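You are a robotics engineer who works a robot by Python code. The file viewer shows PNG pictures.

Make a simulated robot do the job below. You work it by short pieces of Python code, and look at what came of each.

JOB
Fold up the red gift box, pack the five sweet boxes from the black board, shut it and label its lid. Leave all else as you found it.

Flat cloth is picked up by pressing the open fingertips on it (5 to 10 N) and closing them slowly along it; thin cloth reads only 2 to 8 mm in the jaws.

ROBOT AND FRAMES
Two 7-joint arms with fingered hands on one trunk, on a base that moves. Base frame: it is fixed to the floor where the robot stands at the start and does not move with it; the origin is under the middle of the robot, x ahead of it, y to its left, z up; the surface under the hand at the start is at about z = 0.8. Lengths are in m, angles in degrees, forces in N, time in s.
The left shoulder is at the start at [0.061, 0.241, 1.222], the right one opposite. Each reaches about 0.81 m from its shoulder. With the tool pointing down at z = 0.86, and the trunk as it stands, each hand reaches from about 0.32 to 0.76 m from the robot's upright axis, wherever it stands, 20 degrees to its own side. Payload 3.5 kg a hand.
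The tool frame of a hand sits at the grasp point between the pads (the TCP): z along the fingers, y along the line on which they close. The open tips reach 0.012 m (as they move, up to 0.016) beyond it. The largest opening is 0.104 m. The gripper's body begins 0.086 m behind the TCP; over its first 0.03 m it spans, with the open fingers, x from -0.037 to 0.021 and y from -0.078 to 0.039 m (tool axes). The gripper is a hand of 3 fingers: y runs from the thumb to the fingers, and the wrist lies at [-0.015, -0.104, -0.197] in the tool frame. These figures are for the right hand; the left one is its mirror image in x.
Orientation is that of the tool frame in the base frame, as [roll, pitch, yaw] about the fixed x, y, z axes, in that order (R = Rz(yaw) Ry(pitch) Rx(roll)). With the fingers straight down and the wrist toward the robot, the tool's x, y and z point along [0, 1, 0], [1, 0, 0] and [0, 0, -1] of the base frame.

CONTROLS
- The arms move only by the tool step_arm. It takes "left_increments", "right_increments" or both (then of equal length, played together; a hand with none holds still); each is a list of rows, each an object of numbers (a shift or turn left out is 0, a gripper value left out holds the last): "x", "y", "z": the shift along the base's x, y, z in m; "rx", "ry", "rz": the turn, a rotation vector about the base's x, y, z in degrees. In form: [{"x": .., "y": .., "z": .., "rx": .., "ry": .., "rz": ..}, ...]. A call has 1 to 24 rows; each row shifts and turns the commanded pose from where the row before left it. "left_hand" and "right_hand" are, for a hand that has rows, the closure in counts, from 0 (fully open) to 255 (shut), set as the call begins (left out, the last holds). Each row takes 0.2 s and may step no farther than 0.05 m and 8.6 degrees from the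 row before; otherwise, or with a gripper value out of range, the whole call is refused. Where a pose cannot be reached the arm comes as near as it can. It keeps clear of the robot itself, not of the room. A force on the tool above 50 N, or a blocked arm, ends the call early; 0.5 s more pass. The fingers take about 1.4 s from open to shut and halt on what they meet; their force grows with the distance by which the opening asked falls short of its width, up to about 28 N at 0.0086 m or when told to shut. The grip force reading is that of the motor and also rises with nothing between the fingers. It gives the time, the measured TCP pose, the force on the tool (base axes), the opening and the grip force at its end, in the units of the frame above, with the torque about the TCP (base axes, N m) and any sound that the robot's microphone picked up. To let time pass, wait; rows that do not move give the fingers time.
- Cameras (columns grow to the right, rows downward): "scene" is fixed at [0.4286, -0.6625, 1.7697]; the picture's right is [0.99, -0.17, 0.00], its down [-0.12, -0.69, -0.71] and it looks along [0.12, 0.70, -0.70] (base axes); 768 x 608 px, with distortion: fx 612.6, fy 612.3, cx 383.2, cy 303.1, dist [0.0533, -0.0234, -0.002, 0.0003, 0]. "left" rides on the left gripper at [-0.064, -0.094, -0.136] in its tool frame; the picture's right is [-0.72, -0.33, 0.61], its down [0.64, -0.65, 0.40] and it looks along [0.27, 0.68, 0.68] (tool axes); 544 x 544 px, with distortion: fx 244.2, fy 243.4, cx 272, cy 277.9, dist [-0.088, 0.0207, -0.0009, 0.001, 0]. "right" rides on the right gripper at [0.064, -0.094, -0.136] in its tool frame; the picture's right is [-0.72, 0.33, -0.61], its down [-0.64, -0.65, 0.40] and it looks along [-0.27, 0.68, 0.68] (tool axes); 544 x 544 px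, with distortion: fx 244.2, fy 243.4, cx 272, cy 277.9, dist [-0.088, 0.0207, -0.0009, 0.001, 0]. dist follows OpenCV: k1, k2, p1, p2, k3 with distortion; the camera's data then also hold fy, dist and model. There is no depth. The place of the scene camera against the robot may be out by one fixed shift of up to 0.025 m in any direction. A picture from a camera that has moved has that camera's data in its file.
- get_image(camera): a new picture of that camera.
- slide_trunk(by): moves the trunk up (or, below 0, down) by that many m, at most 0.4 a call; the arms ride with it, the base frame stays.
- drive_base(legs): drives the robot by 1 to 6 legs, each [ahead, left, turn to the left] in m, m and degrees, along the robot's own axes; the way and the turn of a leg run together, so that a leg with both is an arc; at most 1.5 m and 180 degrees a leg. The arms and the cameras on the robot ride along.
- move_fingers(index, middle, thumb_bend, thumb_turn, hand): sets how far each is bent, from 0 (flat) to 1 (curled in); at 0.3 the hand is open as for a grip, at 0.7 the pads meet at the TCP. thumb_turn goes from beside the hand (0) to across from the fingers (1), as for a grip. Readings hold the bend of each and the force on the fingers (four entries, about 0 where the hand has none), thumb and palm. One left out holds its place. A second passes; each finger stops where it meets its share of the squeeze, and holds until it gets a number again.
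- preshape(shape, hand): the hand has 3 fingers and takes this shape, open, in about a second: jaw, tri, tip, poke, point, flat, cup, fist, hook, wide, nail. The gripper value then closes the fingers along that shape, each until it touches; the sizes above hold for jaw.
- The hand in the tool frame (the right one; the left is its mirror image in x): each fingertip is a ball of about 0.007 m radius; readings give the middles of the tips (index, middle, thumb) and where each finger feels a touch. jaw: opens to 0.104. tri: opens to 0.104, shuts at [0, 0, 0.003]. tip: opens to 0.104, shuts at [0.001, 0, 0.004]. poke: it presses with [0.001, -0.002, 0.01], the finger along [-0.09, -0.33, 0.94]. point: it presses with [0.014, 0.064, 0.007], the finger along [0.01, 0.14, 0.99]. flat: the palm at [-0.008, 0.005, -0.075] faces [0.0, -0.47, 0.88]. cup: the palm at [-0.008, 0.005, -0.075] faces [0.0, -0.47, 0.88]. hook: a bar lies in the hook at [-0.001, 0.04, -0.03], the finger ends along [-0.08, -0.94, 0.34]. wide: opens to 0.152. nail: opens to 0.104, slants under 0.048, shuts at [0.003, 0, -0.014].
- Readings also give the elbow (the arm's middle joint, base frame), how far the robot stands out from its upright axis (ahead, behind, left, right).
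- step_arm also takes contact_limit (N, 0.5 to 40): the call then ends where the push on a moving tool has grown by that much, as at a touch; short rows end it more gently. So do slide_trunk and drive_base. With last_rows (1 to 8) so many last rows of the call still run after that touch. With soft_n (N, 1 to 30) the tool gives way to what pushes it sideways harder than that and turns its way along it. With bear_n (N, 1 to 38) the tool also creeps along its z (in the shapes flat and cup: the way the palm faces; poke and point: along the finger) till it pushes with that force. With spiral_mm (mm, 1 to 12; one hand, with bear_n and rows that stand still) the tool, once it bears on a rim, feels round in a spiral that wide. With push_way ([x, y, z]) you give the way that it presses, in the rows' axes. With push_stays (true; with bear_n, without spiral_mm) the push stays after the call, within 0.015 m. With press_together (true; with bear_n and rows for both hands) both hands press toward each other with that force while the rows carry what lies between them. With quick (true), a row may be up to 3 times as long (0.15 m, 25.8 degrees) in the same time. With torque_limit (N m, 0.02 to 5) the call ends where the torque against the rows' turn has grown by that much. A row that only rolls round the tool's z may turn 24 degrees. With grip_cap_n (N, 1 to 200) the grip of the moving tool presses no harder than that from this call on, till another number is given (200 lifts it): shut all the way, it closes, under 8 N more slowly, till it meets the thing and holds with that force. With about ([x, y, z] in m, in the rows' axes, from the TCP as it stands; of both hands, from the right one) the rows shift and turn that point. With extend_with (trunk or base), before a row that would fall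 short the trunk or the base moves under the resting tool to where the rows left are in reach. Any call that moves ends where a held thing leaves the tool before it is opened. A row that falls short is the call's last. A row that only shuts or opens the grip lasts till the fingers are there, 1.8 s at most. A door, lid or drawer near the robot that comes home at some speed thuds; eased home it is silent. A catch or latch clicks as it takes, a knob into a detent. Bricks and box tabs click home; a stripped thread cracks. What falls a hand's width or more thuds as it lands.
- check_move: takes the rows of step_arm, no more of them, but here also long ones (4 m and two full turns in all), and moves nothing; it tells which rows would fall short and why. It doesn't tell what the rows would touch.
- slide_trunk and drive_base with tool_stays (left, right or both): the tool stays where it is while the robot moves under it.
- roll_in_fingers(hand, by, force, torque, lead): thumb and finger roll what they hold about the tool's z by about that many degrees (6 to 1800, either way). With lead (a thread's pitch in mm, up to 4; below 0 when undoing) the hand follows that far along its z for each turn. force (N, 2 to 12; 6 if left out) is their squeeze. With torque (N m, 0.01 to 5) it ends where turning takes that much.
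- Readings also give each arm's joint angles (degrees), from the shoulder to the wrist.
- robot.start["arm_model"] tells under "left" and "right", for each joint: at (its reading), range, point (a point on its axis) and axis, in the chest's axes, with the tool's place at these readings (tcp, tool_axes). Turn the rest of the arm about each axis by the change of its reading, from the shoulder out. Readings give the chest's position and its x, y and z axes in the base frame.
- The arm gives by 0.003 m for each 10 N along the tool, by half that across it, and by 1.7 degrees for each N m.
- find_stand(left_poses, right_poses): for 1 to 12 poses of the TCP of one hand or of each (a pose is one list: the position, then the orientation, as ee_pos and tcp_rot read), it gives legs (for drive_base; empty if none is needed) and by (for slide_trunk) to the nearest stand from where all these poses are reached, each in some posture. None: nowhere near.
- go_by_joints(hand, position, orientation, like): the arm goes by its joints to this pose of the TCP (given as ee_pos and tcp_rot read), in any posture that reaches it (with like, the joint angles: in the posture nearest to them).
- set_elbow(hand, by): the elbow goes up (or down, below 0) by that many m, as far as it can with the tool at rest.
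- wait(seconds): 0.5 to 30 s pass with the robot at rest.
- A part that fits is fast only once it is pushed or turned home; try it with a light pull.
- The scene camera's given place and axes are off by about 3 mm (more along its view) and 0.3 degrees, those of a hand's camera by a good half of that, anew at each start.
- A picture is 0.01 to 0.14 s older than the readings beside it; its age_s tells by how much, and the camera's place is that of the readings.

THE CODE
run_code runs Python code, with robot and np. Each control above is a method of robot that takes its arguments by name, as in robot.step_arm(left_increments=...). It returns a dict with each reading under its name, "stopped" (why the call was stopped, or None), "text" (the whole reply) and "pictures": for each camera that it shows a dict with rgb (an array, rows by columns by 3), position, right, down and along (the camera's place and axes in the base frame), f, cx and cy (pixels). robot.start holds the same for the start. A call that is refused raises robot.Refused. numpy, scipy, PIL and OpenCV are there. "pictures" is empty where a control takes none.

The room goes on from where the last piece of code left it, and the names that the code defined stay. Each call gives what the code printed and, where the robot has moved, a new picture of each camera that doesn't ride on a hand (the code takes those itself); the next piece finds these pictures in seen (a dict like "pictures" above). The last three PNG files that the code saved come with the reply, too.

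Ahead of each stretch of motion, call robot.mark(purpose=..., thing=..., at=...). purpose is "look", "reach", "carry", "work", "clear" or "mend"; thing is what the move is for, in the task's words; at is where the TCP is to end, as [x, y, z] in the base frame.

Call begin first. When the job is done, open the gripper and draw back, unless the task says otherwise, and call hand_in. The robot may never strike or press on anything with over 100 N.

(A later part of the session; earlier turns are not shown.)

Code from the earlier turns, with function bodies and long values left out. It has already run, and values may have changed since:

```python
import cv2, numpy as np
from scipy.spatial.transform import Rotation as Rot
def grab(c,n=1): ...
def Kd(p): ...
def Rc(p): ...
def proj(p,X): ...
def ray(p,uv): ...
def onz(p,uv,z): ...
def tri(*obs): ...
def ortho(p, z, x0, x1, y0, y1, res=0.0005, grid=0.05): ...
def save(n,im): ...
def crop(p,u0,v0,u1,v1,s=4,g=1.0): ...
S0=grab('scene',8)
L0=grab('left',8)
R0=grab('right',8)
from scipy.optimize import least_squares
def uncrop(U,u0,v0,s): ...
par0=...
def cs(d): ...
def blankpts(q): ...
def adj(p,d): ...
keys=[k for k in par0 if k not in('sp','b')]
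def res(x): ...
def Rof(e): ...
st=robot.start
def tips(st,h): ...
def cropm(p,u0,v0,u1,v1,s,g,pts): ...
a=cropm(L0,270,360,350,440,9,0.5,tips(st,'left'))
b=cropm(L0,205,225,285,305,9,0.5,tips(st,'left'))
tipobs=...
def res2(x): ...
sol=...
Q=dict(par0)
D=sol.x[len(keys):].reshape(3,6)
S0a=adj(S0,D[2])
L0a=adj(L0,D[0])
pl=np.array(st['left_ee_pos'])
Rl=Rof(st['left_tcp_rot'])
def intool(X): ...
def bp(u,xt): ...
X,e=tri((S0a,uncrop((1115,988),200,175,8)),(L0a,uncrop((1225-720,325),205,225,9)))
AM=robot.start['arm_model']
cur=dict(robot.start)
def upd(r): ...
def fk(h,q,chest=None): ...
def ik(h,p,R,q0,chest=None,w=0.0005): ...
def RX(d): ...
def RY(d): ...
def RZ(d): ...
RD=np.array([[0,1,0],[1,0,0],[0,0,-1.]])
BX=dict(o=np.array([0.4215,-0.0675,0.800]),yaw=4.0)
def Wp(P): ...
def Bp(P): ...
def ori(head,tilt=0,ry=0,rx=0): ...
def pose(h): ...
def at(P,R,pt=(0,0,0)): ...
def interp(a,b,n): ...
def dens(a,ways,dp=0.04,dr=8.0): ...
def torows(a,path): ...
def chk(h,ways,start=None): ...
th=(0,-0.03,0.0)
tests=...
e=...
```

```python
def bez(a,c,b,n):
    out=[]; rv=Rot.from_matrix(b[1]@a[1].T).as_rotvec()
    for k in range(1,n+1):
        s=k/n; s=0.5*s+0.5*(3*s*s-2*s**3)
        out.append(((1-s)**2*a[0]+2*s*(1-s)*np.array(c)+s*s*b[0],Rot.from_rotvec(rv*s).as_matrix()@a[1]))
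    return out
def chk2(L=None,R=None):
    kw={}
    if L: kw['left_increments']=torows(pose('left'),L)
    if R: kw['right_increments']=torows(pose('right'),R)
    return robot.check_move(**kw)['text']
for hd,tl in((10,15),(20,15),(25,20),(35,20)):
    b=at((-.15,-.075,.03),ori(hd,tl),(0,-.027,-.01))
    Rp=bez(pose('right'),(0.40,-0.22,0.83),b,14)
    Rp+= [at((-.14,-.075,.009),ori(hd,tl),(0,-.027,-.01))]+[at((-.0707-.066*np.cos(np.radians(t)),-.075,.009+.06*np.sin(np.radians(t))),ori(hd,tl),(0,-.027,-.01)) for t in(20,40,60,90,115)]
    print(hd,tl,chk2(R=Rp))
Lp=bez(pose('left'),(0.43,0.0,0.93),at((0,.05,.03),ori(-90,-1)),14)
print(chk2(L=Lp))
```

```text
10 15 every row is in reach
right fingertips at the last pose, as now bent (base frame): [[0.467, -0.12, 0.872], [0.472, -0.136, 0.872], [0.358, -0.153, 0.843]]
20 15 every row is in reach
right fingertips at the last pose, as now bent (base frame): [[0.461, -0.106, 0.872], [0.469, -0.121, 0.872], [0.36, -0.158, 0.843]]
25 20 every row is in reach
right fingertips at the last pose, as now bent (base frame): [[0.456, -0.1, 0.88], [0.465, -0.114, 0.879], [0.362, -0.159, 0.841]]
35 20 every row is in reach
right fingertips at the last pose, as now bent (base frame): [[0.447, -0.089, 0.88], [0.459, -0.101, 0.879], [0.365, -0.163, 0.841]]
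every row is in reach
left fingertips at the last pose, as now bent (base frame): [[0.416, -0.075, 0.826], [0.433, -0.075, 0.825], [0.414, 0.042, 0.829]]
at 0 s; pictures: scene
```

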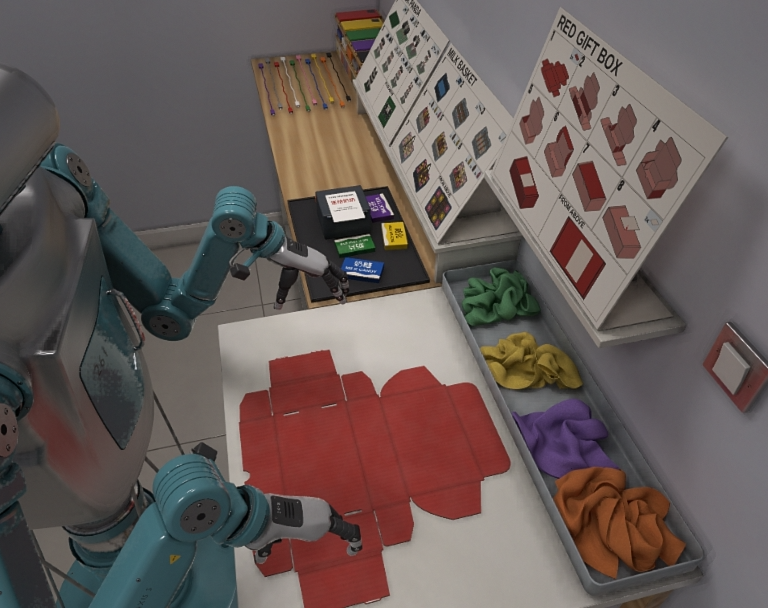

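```python
CMD={h:pose(h) for h in('left','right')}
FLOG=[]
def brief(r,hs=('left','right')):
    if r.get('stopped'): print('STOP:',r['stopped'])
    ex=[l for l in r['text'].split('\n') if not any(l.startswith(k) for k in('left_','right_','time_s','trunk travel','robot x','stands out','chest'))]
    if ex: print(' | '.join(ex))
    for h in hs:
        print(h[0].upper(),'B',Bp(cur[h+'_ee_pos']).round(4),'rot',cur[h+'_tcp_rot'],'F',cur[h+'_wrist_force'],'w',cur[h+'_width'],'gf',cur[h+'_finger_force'],'ff',cur[h+'_finger forces'],'q',np.round(cur[h+'_joint angles']).astype(int))
        print('   tipsB',[Bp(t).round(4).tolist() for t in tips(cur,h)],'bend',cur[h+'_bend'],'cmd-meas',(CMD[h][0]-pose(h)[0]).round(4))
def go(L=None,R=None,lh=None,rh=None,quiet=False,**kw):
    n=max(len(L or []),len(R or [])); a={}
    for h,pth,g in(('left',L,lh),('right',R,rh)):
        if pth:
            pth=list(pth)+[pth[-1]]*(n-len(pth))
            a[h+'_increments']=torows(CMD[h],pth)
            if g is not None: a[h+'_hand']=int(round(g))
    r=upd(robot.step_arm(**a,**kw))
    for h,pth in(('left',L),('right',R)):
        if pth:
            CMD[h]=pose(h) if (r.get('stopped') or 'bear_n' in kw or 'soft_n' in kw or 'fall short' in r['text'] or 'fell short' in r['text']) else pth[-1]
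            FLOG.append((h,cur[h+'_shape'],cur[h+'_bend'],cur[h+'_fingertips'],cur[h+'_width']))
    if not quiet: brief(r,[h for h,p_ in(('left',L),('right',R)) if p_])
    return r
def mark(p,t,P): robot.mark(purpose=p,thing=t,at=[float(v) for v in P])
Lp=bez(pose('left'),(0.43,0.0,0.93),at((0,.05,.028),ori(-90,-1)),14)
Rp=bez(pose('right'),(0.40,-0.22,0.84),at((-.147,-.08,.03),ori(12,15),(0,-.027,-.01)),14)
mark('reach','red gift box: its floor and front wall',Rp[-1][0])
r=upd(robot.preshape(shape='nail',hand='right')); print(cur['right_fingertips'],cur['right_bend'])
r=go(Lp,Rp,lh=47,rh=155)
print(r['text']); print(r['pictures'].keys())
L1=grab('left',3); R1=grab('right',3)
save('a.png',crop(L1,0,0,544,544,2,0.7)); save('b.png',crop(R1,0,0,544,544,2,0.7))
```

```text
[[0.0002, 0.0572, 0.0033], [-0.0085, -0.0032, -0.0431], [0.0002, -0.059, 0.002]] [0.31, 0.9, 0.3, 0.97]
left joints allow a turn about the tool's z of: [120.0, -80.0] | right joints allow a turn about the tool's z of: [20.0, -280.0]
L B [0.001  0.0503 0.0287] rot [-179.0, -0.2, 3.8] F [-0.4, 0.6, 1.0] w 0.0834 gf 0.2 ff [0.0, 0.0, 0.1, 0.0, 0.0, 0.1] q [ 39  13 -49  93  54 -75 -36]
   tipsB [[-0.0052, 0.0014, 0.024], [0.0119, 0.0018, 0.0242], [0.002, 0.1004, 0.027]] bend [0.38, 0.37, 0.38, 0.98] cmd-meas [-0.001  -0.0003 -0.0007]
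R B [-0.1164 -0.0754  0.0267] rot [165.0, 0.1, 105.9] F [0.0, -0.2, 0.2] w 0.0414 gf 0.1 ff [0.0, 0.0, 0.0, 0.1, 0.0, 0.0] q [-26  25 -22 139 -11 -50  23]
   tipsB [[-0.0932, -0.0696, 0.0473], [-0.1303, -0.0872, 0.0707], [-0.1466, -0.0811, 0.0343]] bend [0.64, 0.93, 0.42, 1.0] cmd-meas [-0.0026  0.0011  0.0006]
time_s: 4.2
left_ee_pos: [0.419, -0.0173, 0.8287]
left_tcp_rot: [-179.0, -0.2, 3.8]
left_wrist_force: [-0.4, 0.6, 1.0]
left_wrist_torque: [0.01, -0.05, 0.0]
left_width: 0.0834
left_finger_force: 0.2
left_shape: jaw
left_bend: [0.38, 0.37, 0.38, 0.98]
left_finger forces: [0.0, 0.0, 0.1, 0.0, 0.0, 0.1]
left_fingertips: [[-0.0061, 0.0489, 0.0038], [0.011, 0.0485, 0.0037], [0.0008, -0.0501, 0.0026]]
left_joint angles: [39.0, 12.8, -48.7, 92.8, 53.7, -75.2, -36.1]
left_elbow: [0.2367, 0.2863, 0.9792]
right_ee_pos: [0.3106, -0.1508, 0.8267]
right_tcp_rot: [165.0, 0.1, 105.9]
right_wrist_force: [0.0, -0.2, 0.2]
right_wrist_torque: [-0.01, -0.01, -0.01]
right_width: 0.0414
right_finger_force: 0.1
right_shape: nail
right_bend: [0.64, 0.93, 0.42, 1.0]
right_finger forces: [0.0, 0.0, 0.0, 0.1, 0.0, 0.0]
right_fingertips: [[0.0008, 0.0284, -0.0137], [-0.0088, -0.0041, -0.0466], [0.0006, -0.0277, -0.0153]]
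right_joint angles: [-26.1, 24.8, -22.4, 139.1, -10.9, -50.1, 22.7]
right_elbow: [-0.066, -0.3582, 0.9718]
left joints allow a turn about the tool's z of: [120.0, -80.0]
right joints allow a turn about the tool's z of: [20.0, -280.0]
trunk travel left (down, up): [-0.318, 0.436]
robot x, y, heading: [0.0005, -0.0032, -0.0]
stands out: [0.478, 0.24, 0.357, 0.427]
chest position: [0.0408, -0.0005, 1.2251]
chest axes: [[0.9936, 0.0, -0.1132], [0.0, 1.0, 0.0], [0.1132, 0.0, 0.9936]]
dict_keys([])
at 4 s; pictures: scene, a.png, b.png
```

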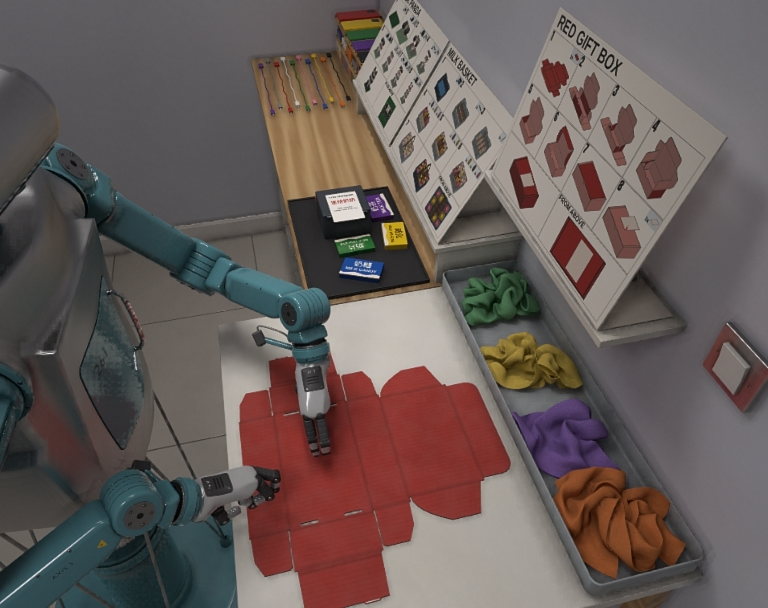

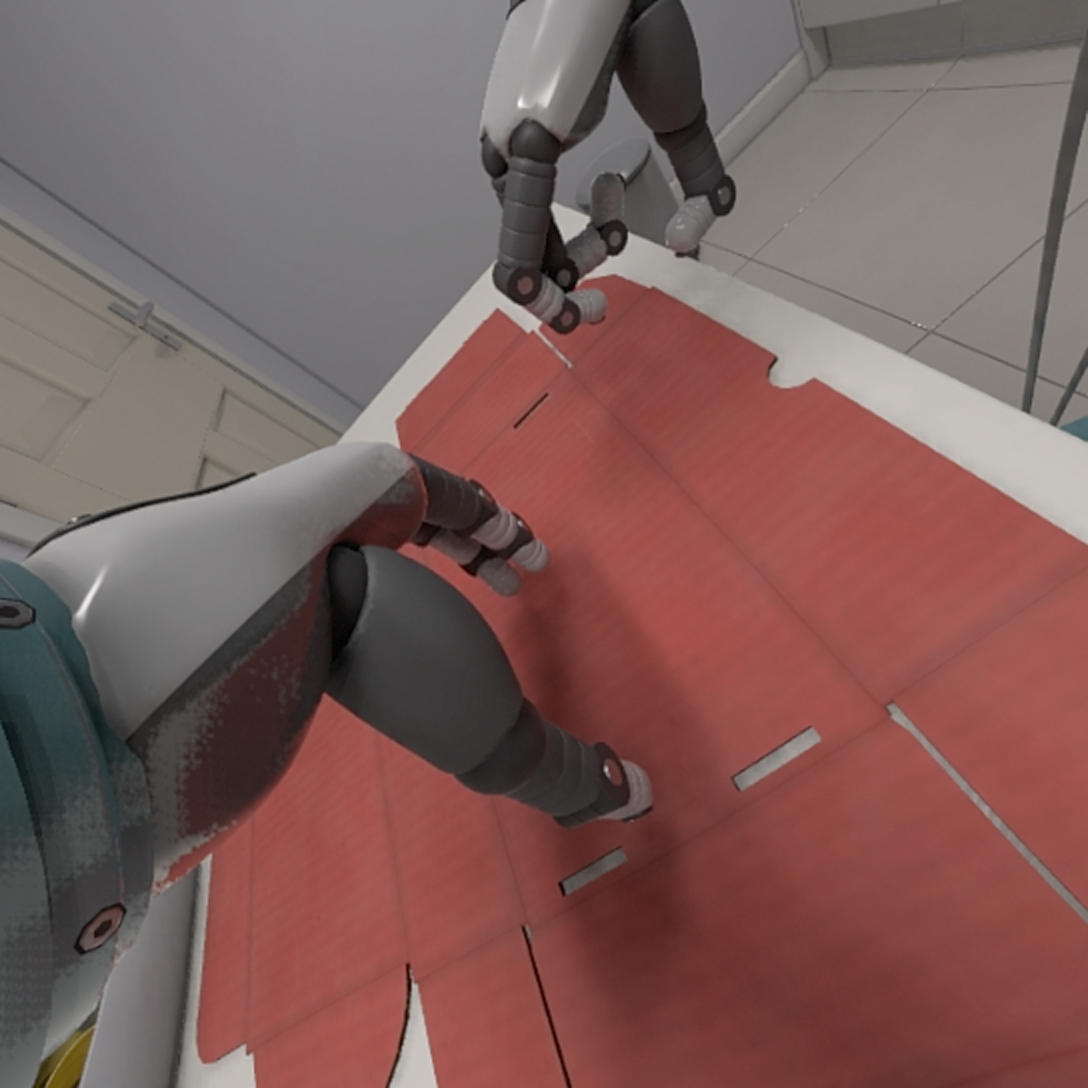

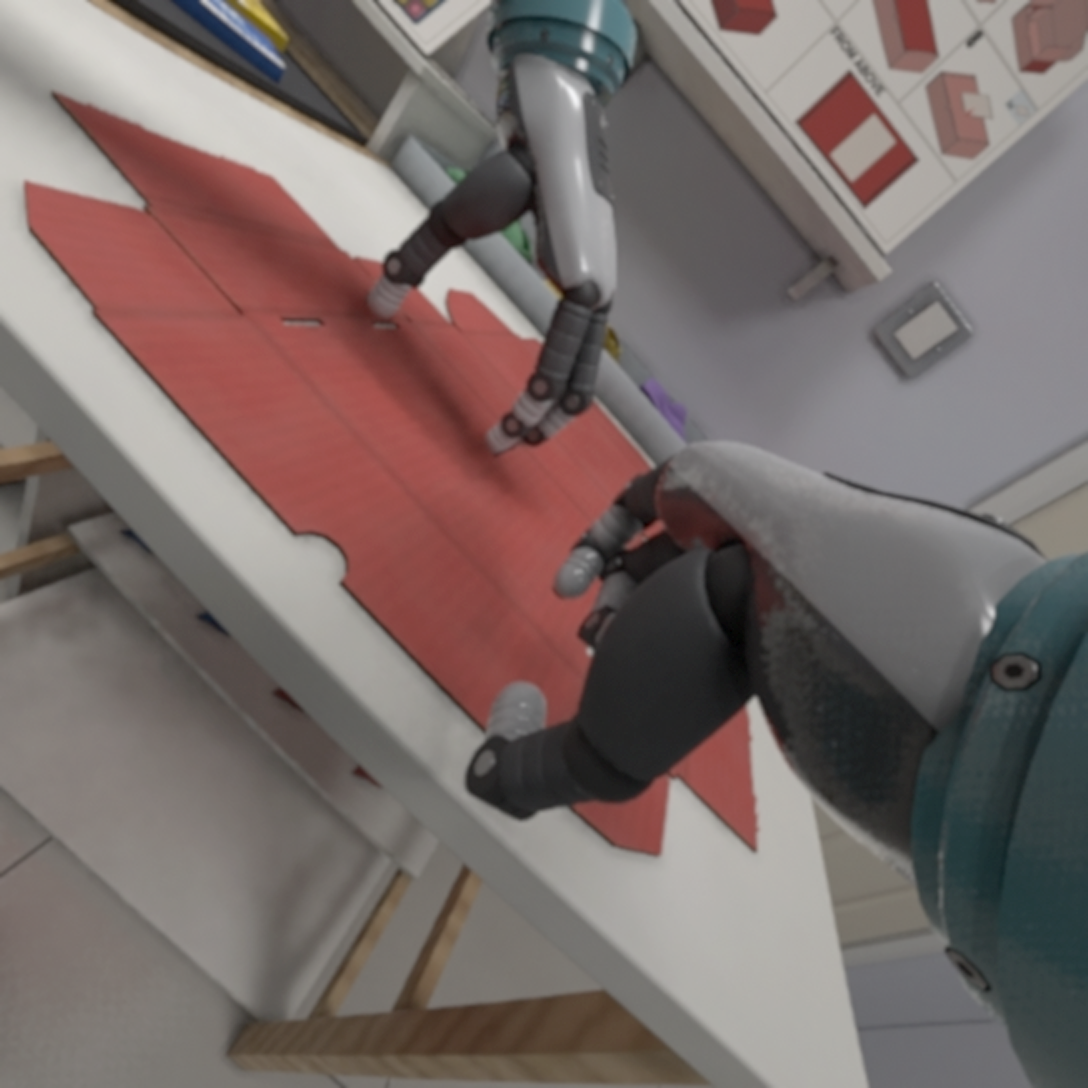

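```python
def draw(p,pts,u0,v0,u1,v1,s,g=0.6,lines=()):
    im=np.ascontiguousarray(crop(p,u0,v0,u1,v1,s,g))
    f=lambda uv:(int((uv[0]-u0+.5)*s),int((uv[1]-v0+.5)*s))
    if len(pts):
        for uv in proj(p,np.array(pts)):
            if abs(uv[0])<3000: cv2.drawMarker(im,f(uv),(0,255,0),cv2.MARKER_CROSS,11,1)
    for a,b in lines:
        uv=proj(p,np.linspace(a,b,20))
        for i in range(19):
            if abs(uv[i:i+2]).max()<3000: cv2.line(im,f(uv[i]),f(uv[i+1]),(0,255,255),1,cv2.LINE_AA)
    return im
L1=grab('left',8); R1=grab('right',8)
ln=[(Wp((-.1345,.116,.002)),Wp((-.1345,-.116,.002))),(Wp((-.071,.116,.002)),Wp((-.071,-.116,.002)))]
save('a.png',draw(L1,tips(cur,'right'),240,70,420,210,8,0.6,ln))
save('b.png',draw(R1,tips(cur,'left'),170,110,320,240,8,0.6))
save('c.png',draw(R1,tips(cur,'right'),0,80,400,440,3,0.7,ln))
```

```text
at 4 s; pictures: a.png, b.png, c.png
```

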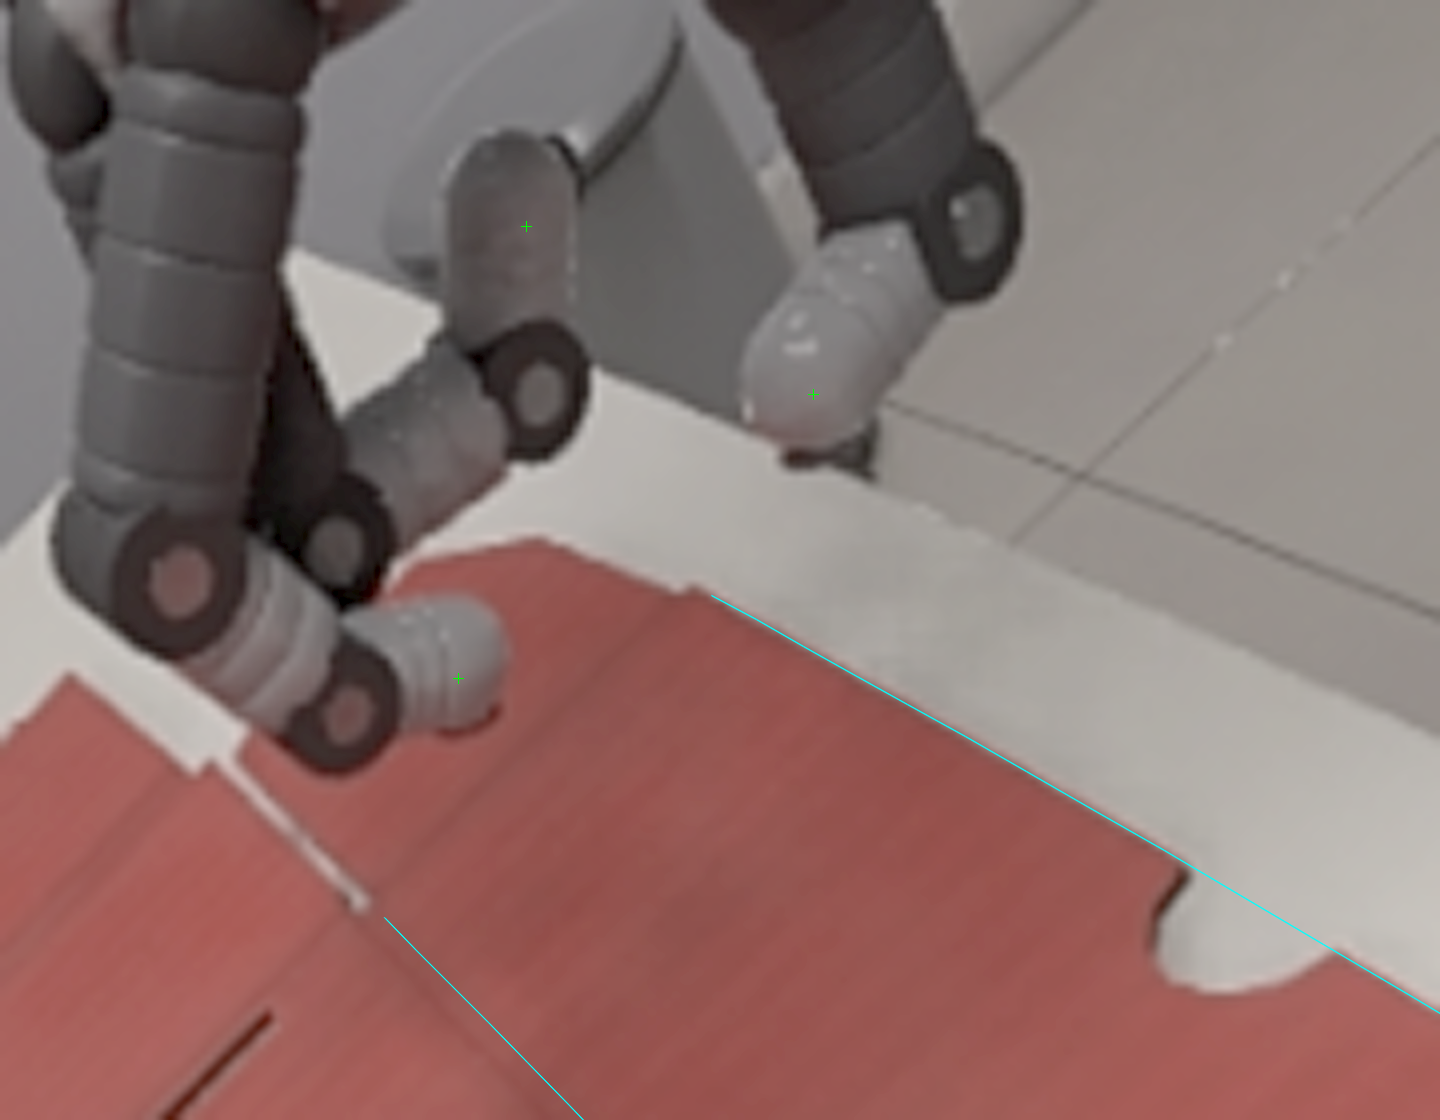

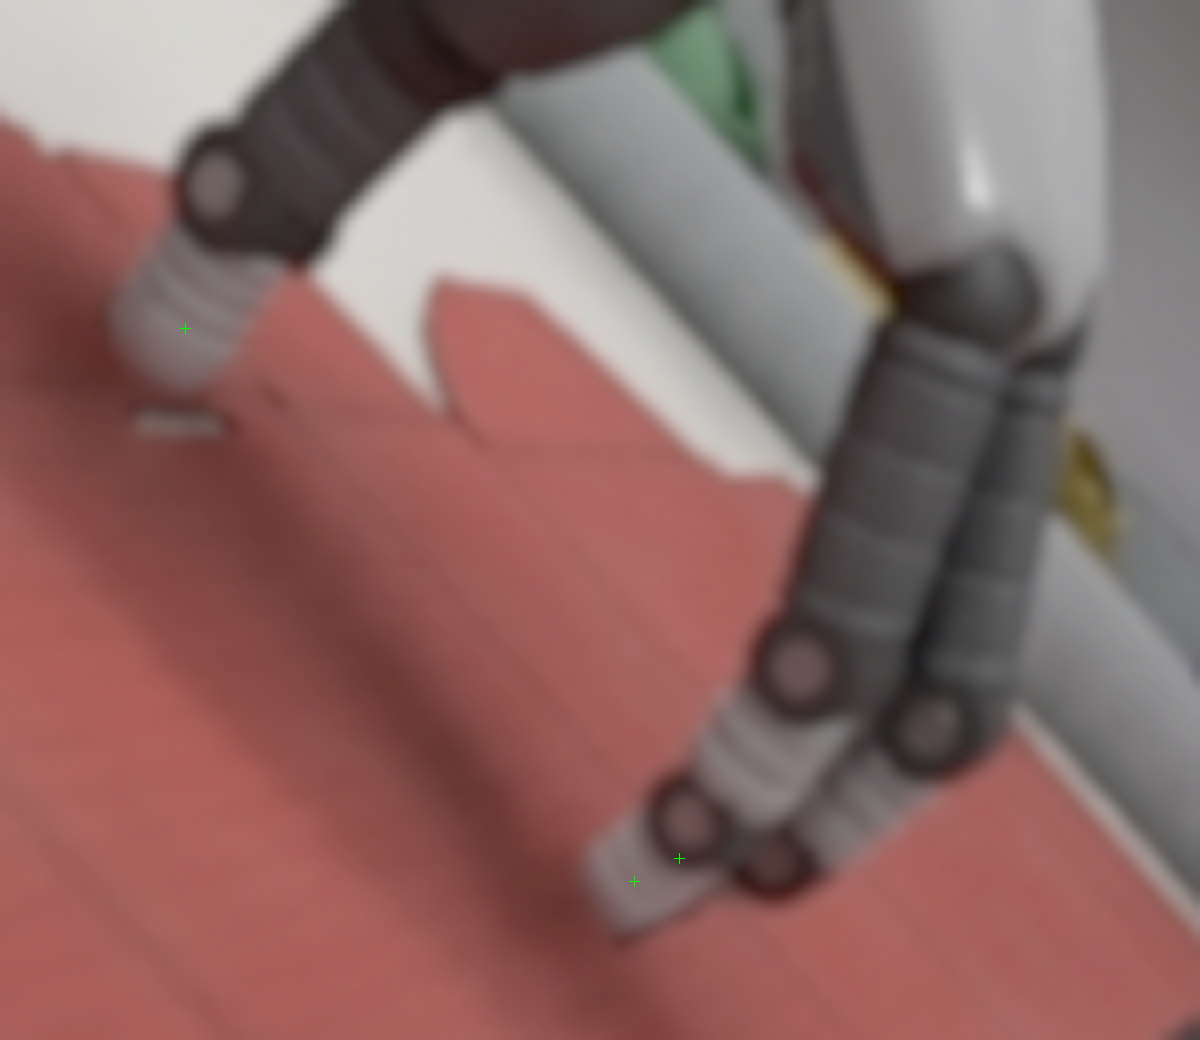

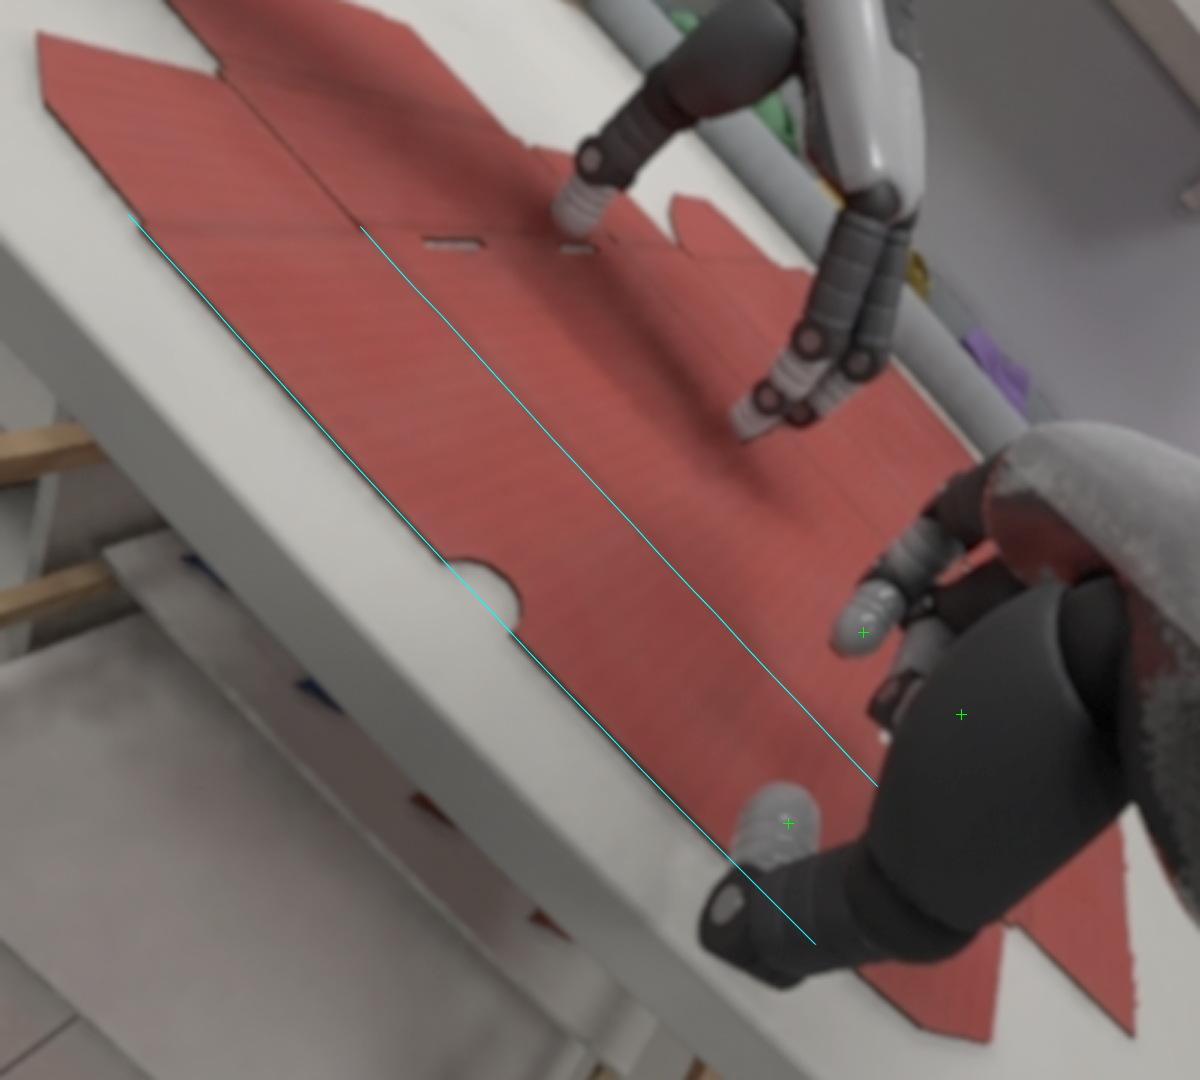

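```python
pr,Rr=pose('right')
X,e=tri((L1,uncrop((975,222),240,70,8)),(R1,uncrop((727,905),0,80,3))); print('IP',(Rr.T@(X-pr)).round(4),e)
X,e=tri((L1,uncrop((812,375),240,70,8)),(R1,uncrop((778,826),0,80,3))); print('tip',(Rr.T@(X-pr)).round(4),e)
X,e=tri((L1,uncrop((452,660),240,70,8)),(R1,uncrop((860,628),0,80,3))); print('itip',(Rr.T@(X-pr)).round(4),e)
def line(h,b,n): return interp(CMD[h],b,n)
def shifted(h,d): return (CMD[h][0]+RZ(BX['yaw'])@np.array(d,float),CMD[h][1])
mark('work','red gift box: hold its floor down',Wp((0,.05,.011)))
r=go(L=line('left',shifted('left',(0,0,-.022)),6),contact_limit=9)
print(r['text'])
```

```text
IP [ 0.008  -0.0503 -0.0228] [array([1.3, 0.4]), array([ 2.4, -0.4])]
tip [ 0.0015 -0.0289 -0.0163] [array([1.5, 0.6]), array([ 2.5, -0.4])]
itip [ 0.0019  0.0281 -0.0154] [array([1. , 0.5]), array([ 1.3, -0.3])]
STOP: stopped in row 6 (left hand): the force on the tool changed by as much as was asked; the commanded pose now lies on the row's line, as far along as the tool got
left joints allow a turn about the tool's z of: [100.0, -80.0] | stopped in row 6 (left hand): the force on the tool changed by as much as was asked; the commanded pose now lies on the row's line, as far along as the tool got
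L B [0.0004 0.0486 0.0147] rot [-179.6, -0.4, 3.7] F [-0.1, -0.1, 2.9] w 0.0834 gf 0.2 ff [0.1, 3.1, 0.0, 0.1, 0.1, 0.0] q [ 38  13 -49  91  54 -73 -38]
   tipsB [[-0.0059, -0.0002, 0.0105], [0.0112, 0.0001, 0.0107], [0.0015, 0.0987, 0.0125]] bend [0.38, 0.37, 0.38, 0.98] cmd-meas [0. 0. 0.]
time_s: 6.1
left_ee_pos: [0.4185, -0.019, 0.8147]
left_tcp_rot: [-179.6, -0.4, 3.7]
left_wrist_force: [-0.1, -0.1, 2.9]
left_wrist_torque: [-0.16, 0.03, -0.03]
left_width: 0.0834
left_finger_force: 0.2
left_shape: jaw
left_bend: [0.38, 0.37, 0.38, 0.98]
left_finger forces: [0.1, 3.1, 0.0, 0.1, 0.1, 0.0]
left_fingertips: [[-0.0061, 0.0489, 0.0038], [0.011, 0.0485, 0.0037], [0.0008, -0.0501, 0.0026]]
left_touch: [-, [0.0078, 0.0502, 0.0124], -]
left_joint angles: [38.1, 12.7, -48.9, 90.7, 53.9, -72.9, -38.1]
left_elbow: [0.2326, 0.2864, 0.9779]
right_ee_pos: [0.3102, -0.1509, 0.8268]
right_tcp_rot: [165.0, 0.1, 105.9]
right_wrist_force: [0.1, -0.2, -0.6]
right_wrist_torque: [-0.01, 0.0, 0.02]
right_width: 0.0414
right_finger_force: 0.1
right_shape: nail
right_bend: [0.64, 0.93, 0.42, 1.0]
right_finger forces: [0.1, 0.1, 0.0, 0.0, 0.0, 0.0]
right_fingertips: [[0.0008, 0.0284, -0.0137], [-0.0088, -0.0041, -0.0466], [0.0006, -0.0277, -0.0153]]
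right_joint angles: [-26.1, 24.9, -22.4, 139.1, -10.8, -50.2, 22.7]
right_elbow: [-0.066, -0.3582, 0.9718]
left joints allow a turn about the tool's z of: [100.0, -80.0]
trunk travel left (down, up): [-0.319, 0.436]
robot x, y, heading: [0.0005, -0.0032, -0.0]
stands out: [0.479, 0.24, 0.357, 0.427]
chest position: [0.0404, -0.0004, 1.2251]
chest axes: [[0.9936, 0.0, -0.1128], [0.0, 1.0, -0.0001], [0.1128, 0.0001, 0.9936]]
stopped in row 6 (left hand): the force on the tool changed by as much as was asked; the commanded pose now lies on the row's line, as far along as the tool got
at 6 s; pictures: scene
```

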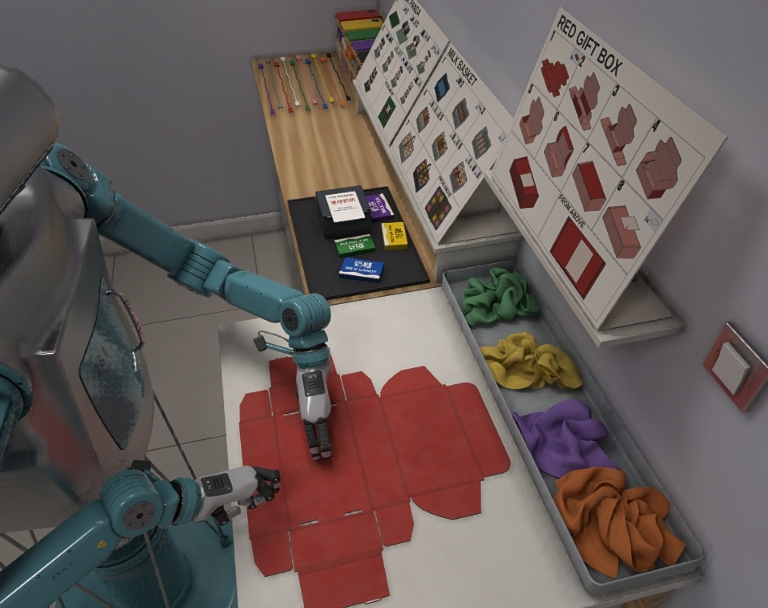

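```python
p,R=CMD['left']; R2=ori(-90,1.0); f=np.array([0,.049,.012])
r=go(L=interp(CMD['left'],(p+R@f-R2@f,R2),3),bear_n=13,push_stays=True)
TH=np.array([0.0006,-0.0277,-0.0153])
b=at((-.149,-.08,.016),ori(10,5),TH)
mark('reach','front wall of the red gift box',at((-.149,-.08,.009),ori(10,5),TH)[0])
r=go(R=line('right',b,3),quiet=True)
r=go(R=line('right',shifted('right',(0,0,-.012)),6),contact_limit=1.5)
print(cur.get('right_touch'),cur.get('left_touch'),cur['left_wrist_force'],cur['left_finger forces'])
L1=grab('left',4); R1=grab('right',4)
save('a.png',draw(L1,tips(cur,'right'),250,100,400,230,8,0.6))
save('c.png',draw(R1,tips(cur,'right'),180,260,380,440,6,0.7))
```

```text
left joints allow a turn about the tool's z of: [100.0, -80.0]
L B [0.0005 0.0499 0.0142] rot [179.0, 0.0, 4.3] F [-0.4, 0.4, 12.4] w 0.0832 gf 0.0 ff [0.0, 6.5, 0.0, 0.0, 6.0, 0.0] q [ 37  13 -48  91  55 -72 -39]
   tipsB [[-0.0054, 0.0009, 0.0113], [0.0117, 0.0014, 0.0113], [-0.0005, 0.1004, 0.0104]] bend [0.38, 0.38, 0.38, 0.98] cmd-meas [0. 0. 0.]
STOP: stopped in row 6 (right hand): the force on the tool changed by as much as was asked; the commanded pose now lies on the row's line, as far along as the tool got
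right joints allow a turn about the tool's z of: [30.0, -300.0] | stopped in row 6 (right hand): the force on the tool changed by as much as was asked; the commanded pose now lies on the row's line, as far along as the tool got
R B [-0.118  -0.0749 -0.0045] rot [174.8, 0.1, 103.8] F [0.1, -0.2, 0.3] w 0.0414 gf 0.0 ff [0.1, 0.0, 0.1, 0.1, 0.2, 0.1] q [-20  22 -24 134  -7 -62  21]
   tipsB [[-0.0915, -0.0694, 0.0117], [-0.1247, -0.0849, 0.0416], [-0.1467, -0.0792, 0.0082]] bend [0.64, 0.93, 0.43, 1.0] cmd-meas [0. 0. 0.]
None [[-0.0099, 0.048, 0.0115], [0.0103, 0.0488, 0.0123], [-0.004, -0.0556, 0.0109]] [-0.7, 1.9, 12.5] [2.3, 3.0, 0.0, 0.0, 7.8, 0.0]
at 10 s; pictures: scene, a.png, c.png
```

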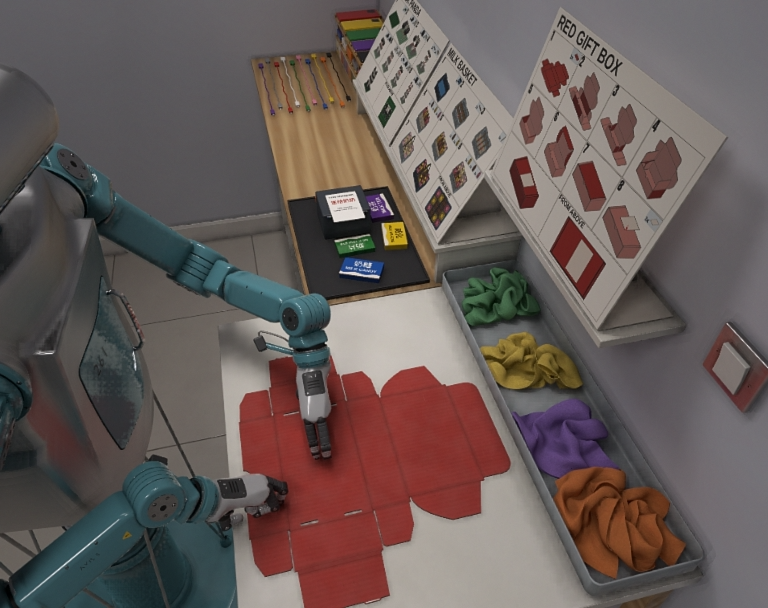

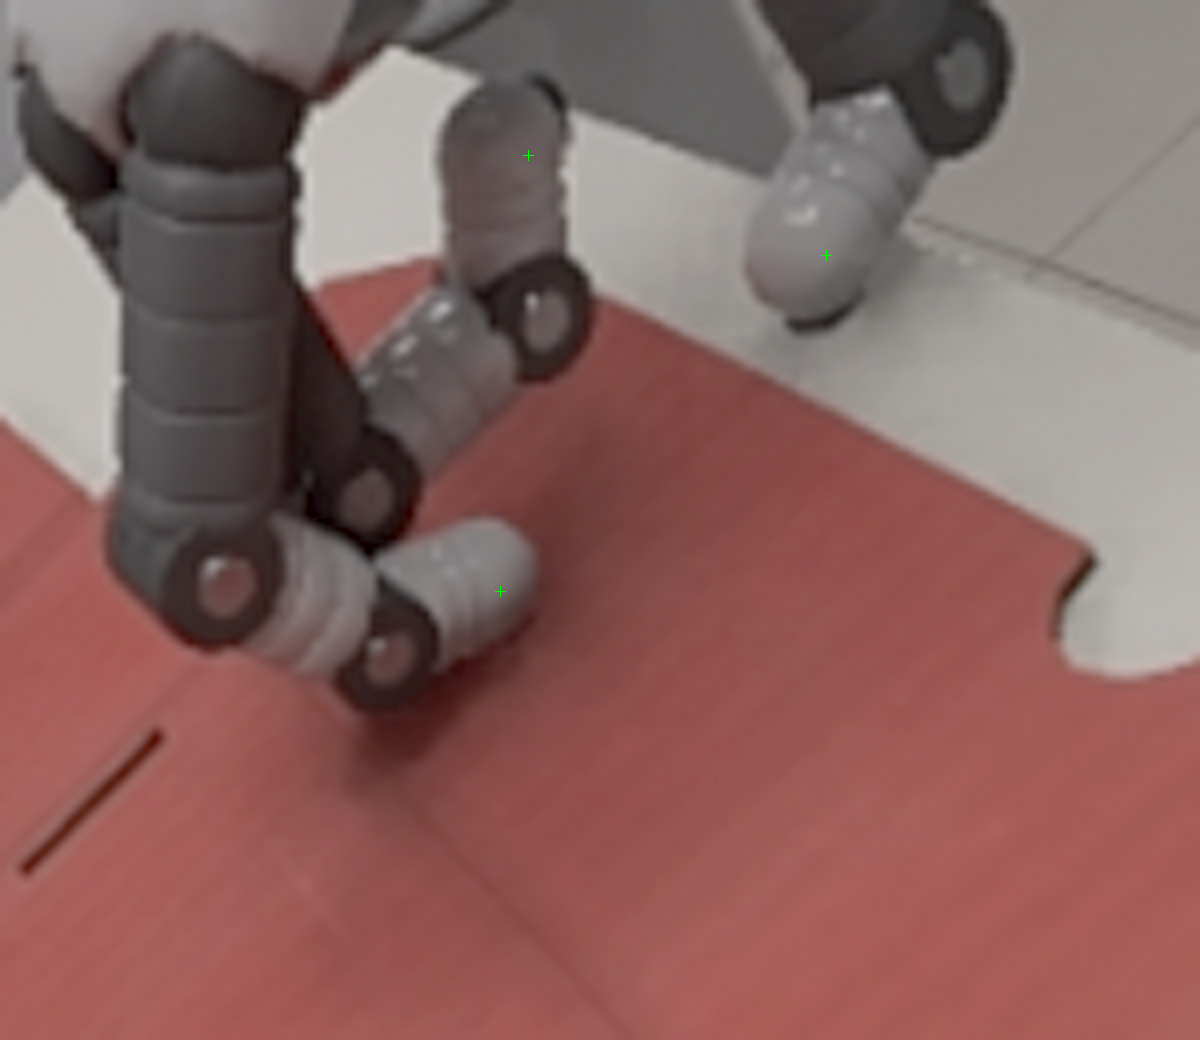

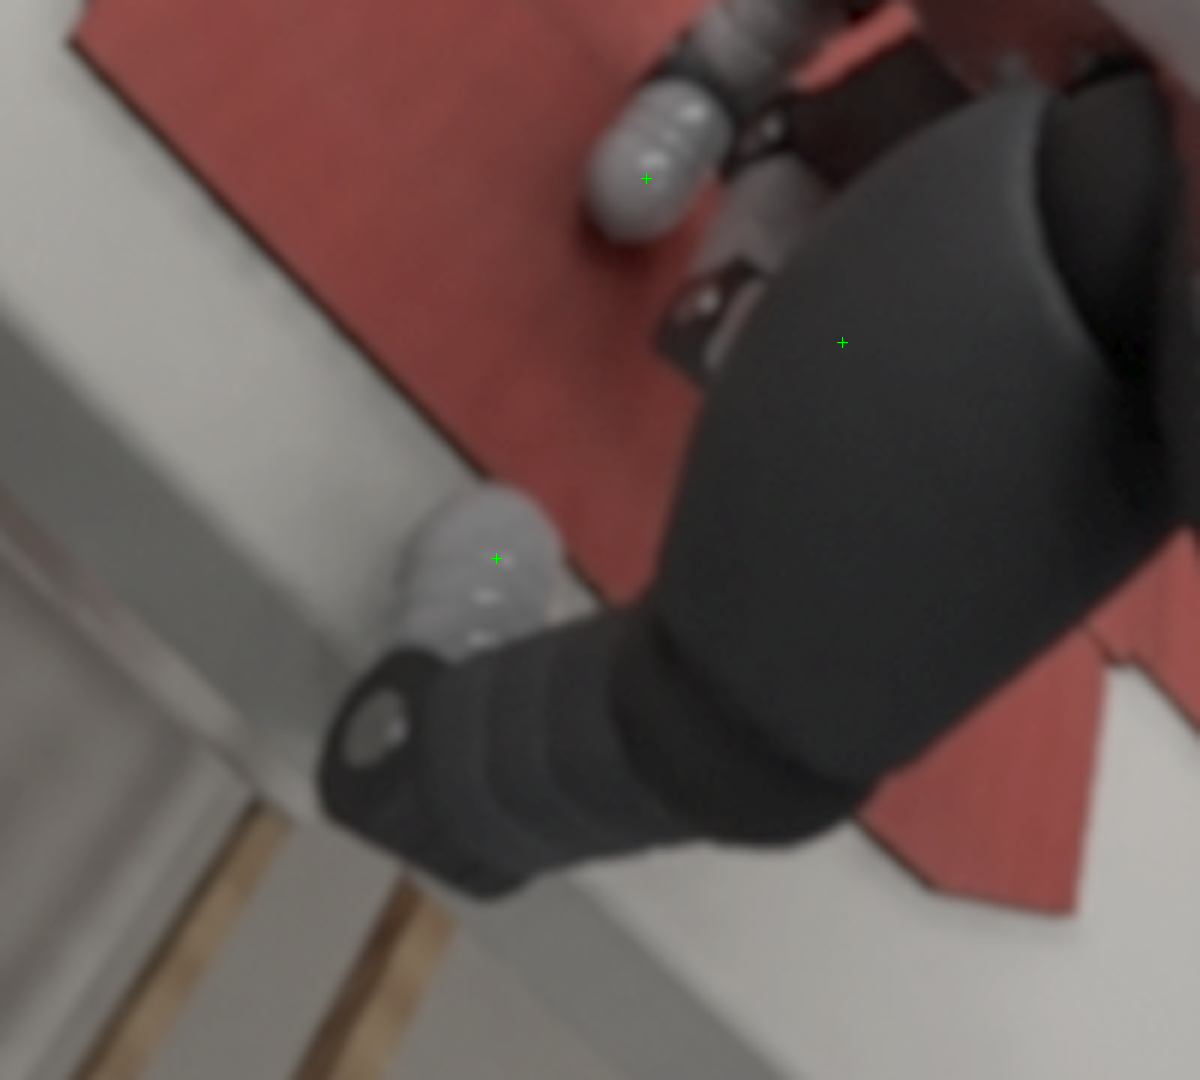

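```python
def thumbB(h='right'): return Bp(tips(cur,h)[2])
t0=thumbB()
path=[at((t0[0]+.0016*k,t0[1],t0[2]),ori(max(10-1.5*k,5),min(5+k,8)),TH) for k in range(1,10)]
mark('work','front wall: get the nail under its edge',path[-1][0])
r=go(R=path,bear_n=2.5,push_way=[0,0,-1],contact_limit=6)
print(cur.get('right_touch'),cur['left_wrist_force'],cur['left_finger forces'])
L1=grab('left',4); R1=grab('right',4)
save('a.png',draw(L1,tips(cur,'right'),250,100,400,230,8,0.6))
save('c.png',draw(R1,tips(cur,'right'),180,260,380,440,6,0.7))
```

```text
STOP: stopped in row 7 (right hand): the force on the tool changed by as much as was asked; the commanded pose now lies on the row's line, as far along as the tool got
right joints allow a turn about the tool's z of: [20.0, -310.0] | stopped in row 7 (right hand): the force on the tool changed by as much as was asked; the commanded pose now lies on the row's line, as far along as the tool got
R B [-0.1111 -0.0771 -0.003 ] rot [172.4, 0.0, 99.0] F [-1.4, 0.9, 1.4] w 0.0416 gf 0.0 ff [0.0, 0.1, 0.1, 0.1, 2.2, 0.0] q [-21  18 -23 134 -13 -60  24]
   tipsB [[-0.0849, -0.074, 0.0143], [-0.1205, -0.0868, 0.0426], [-0.1412, -0.0801, 0.0073]] bend [0.64, 0.93, 0.42, 1.0] cmd-meas [0. 0. 0.]
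[None, None, [-0.0019, -0.028, -0.0065]] [-1.2, -0.7, 11.2] [0.0, 4.1, 0.0, 0.0, 8.0, 0.0]
at 12 s; pictures: scene, a.png, c.png
```

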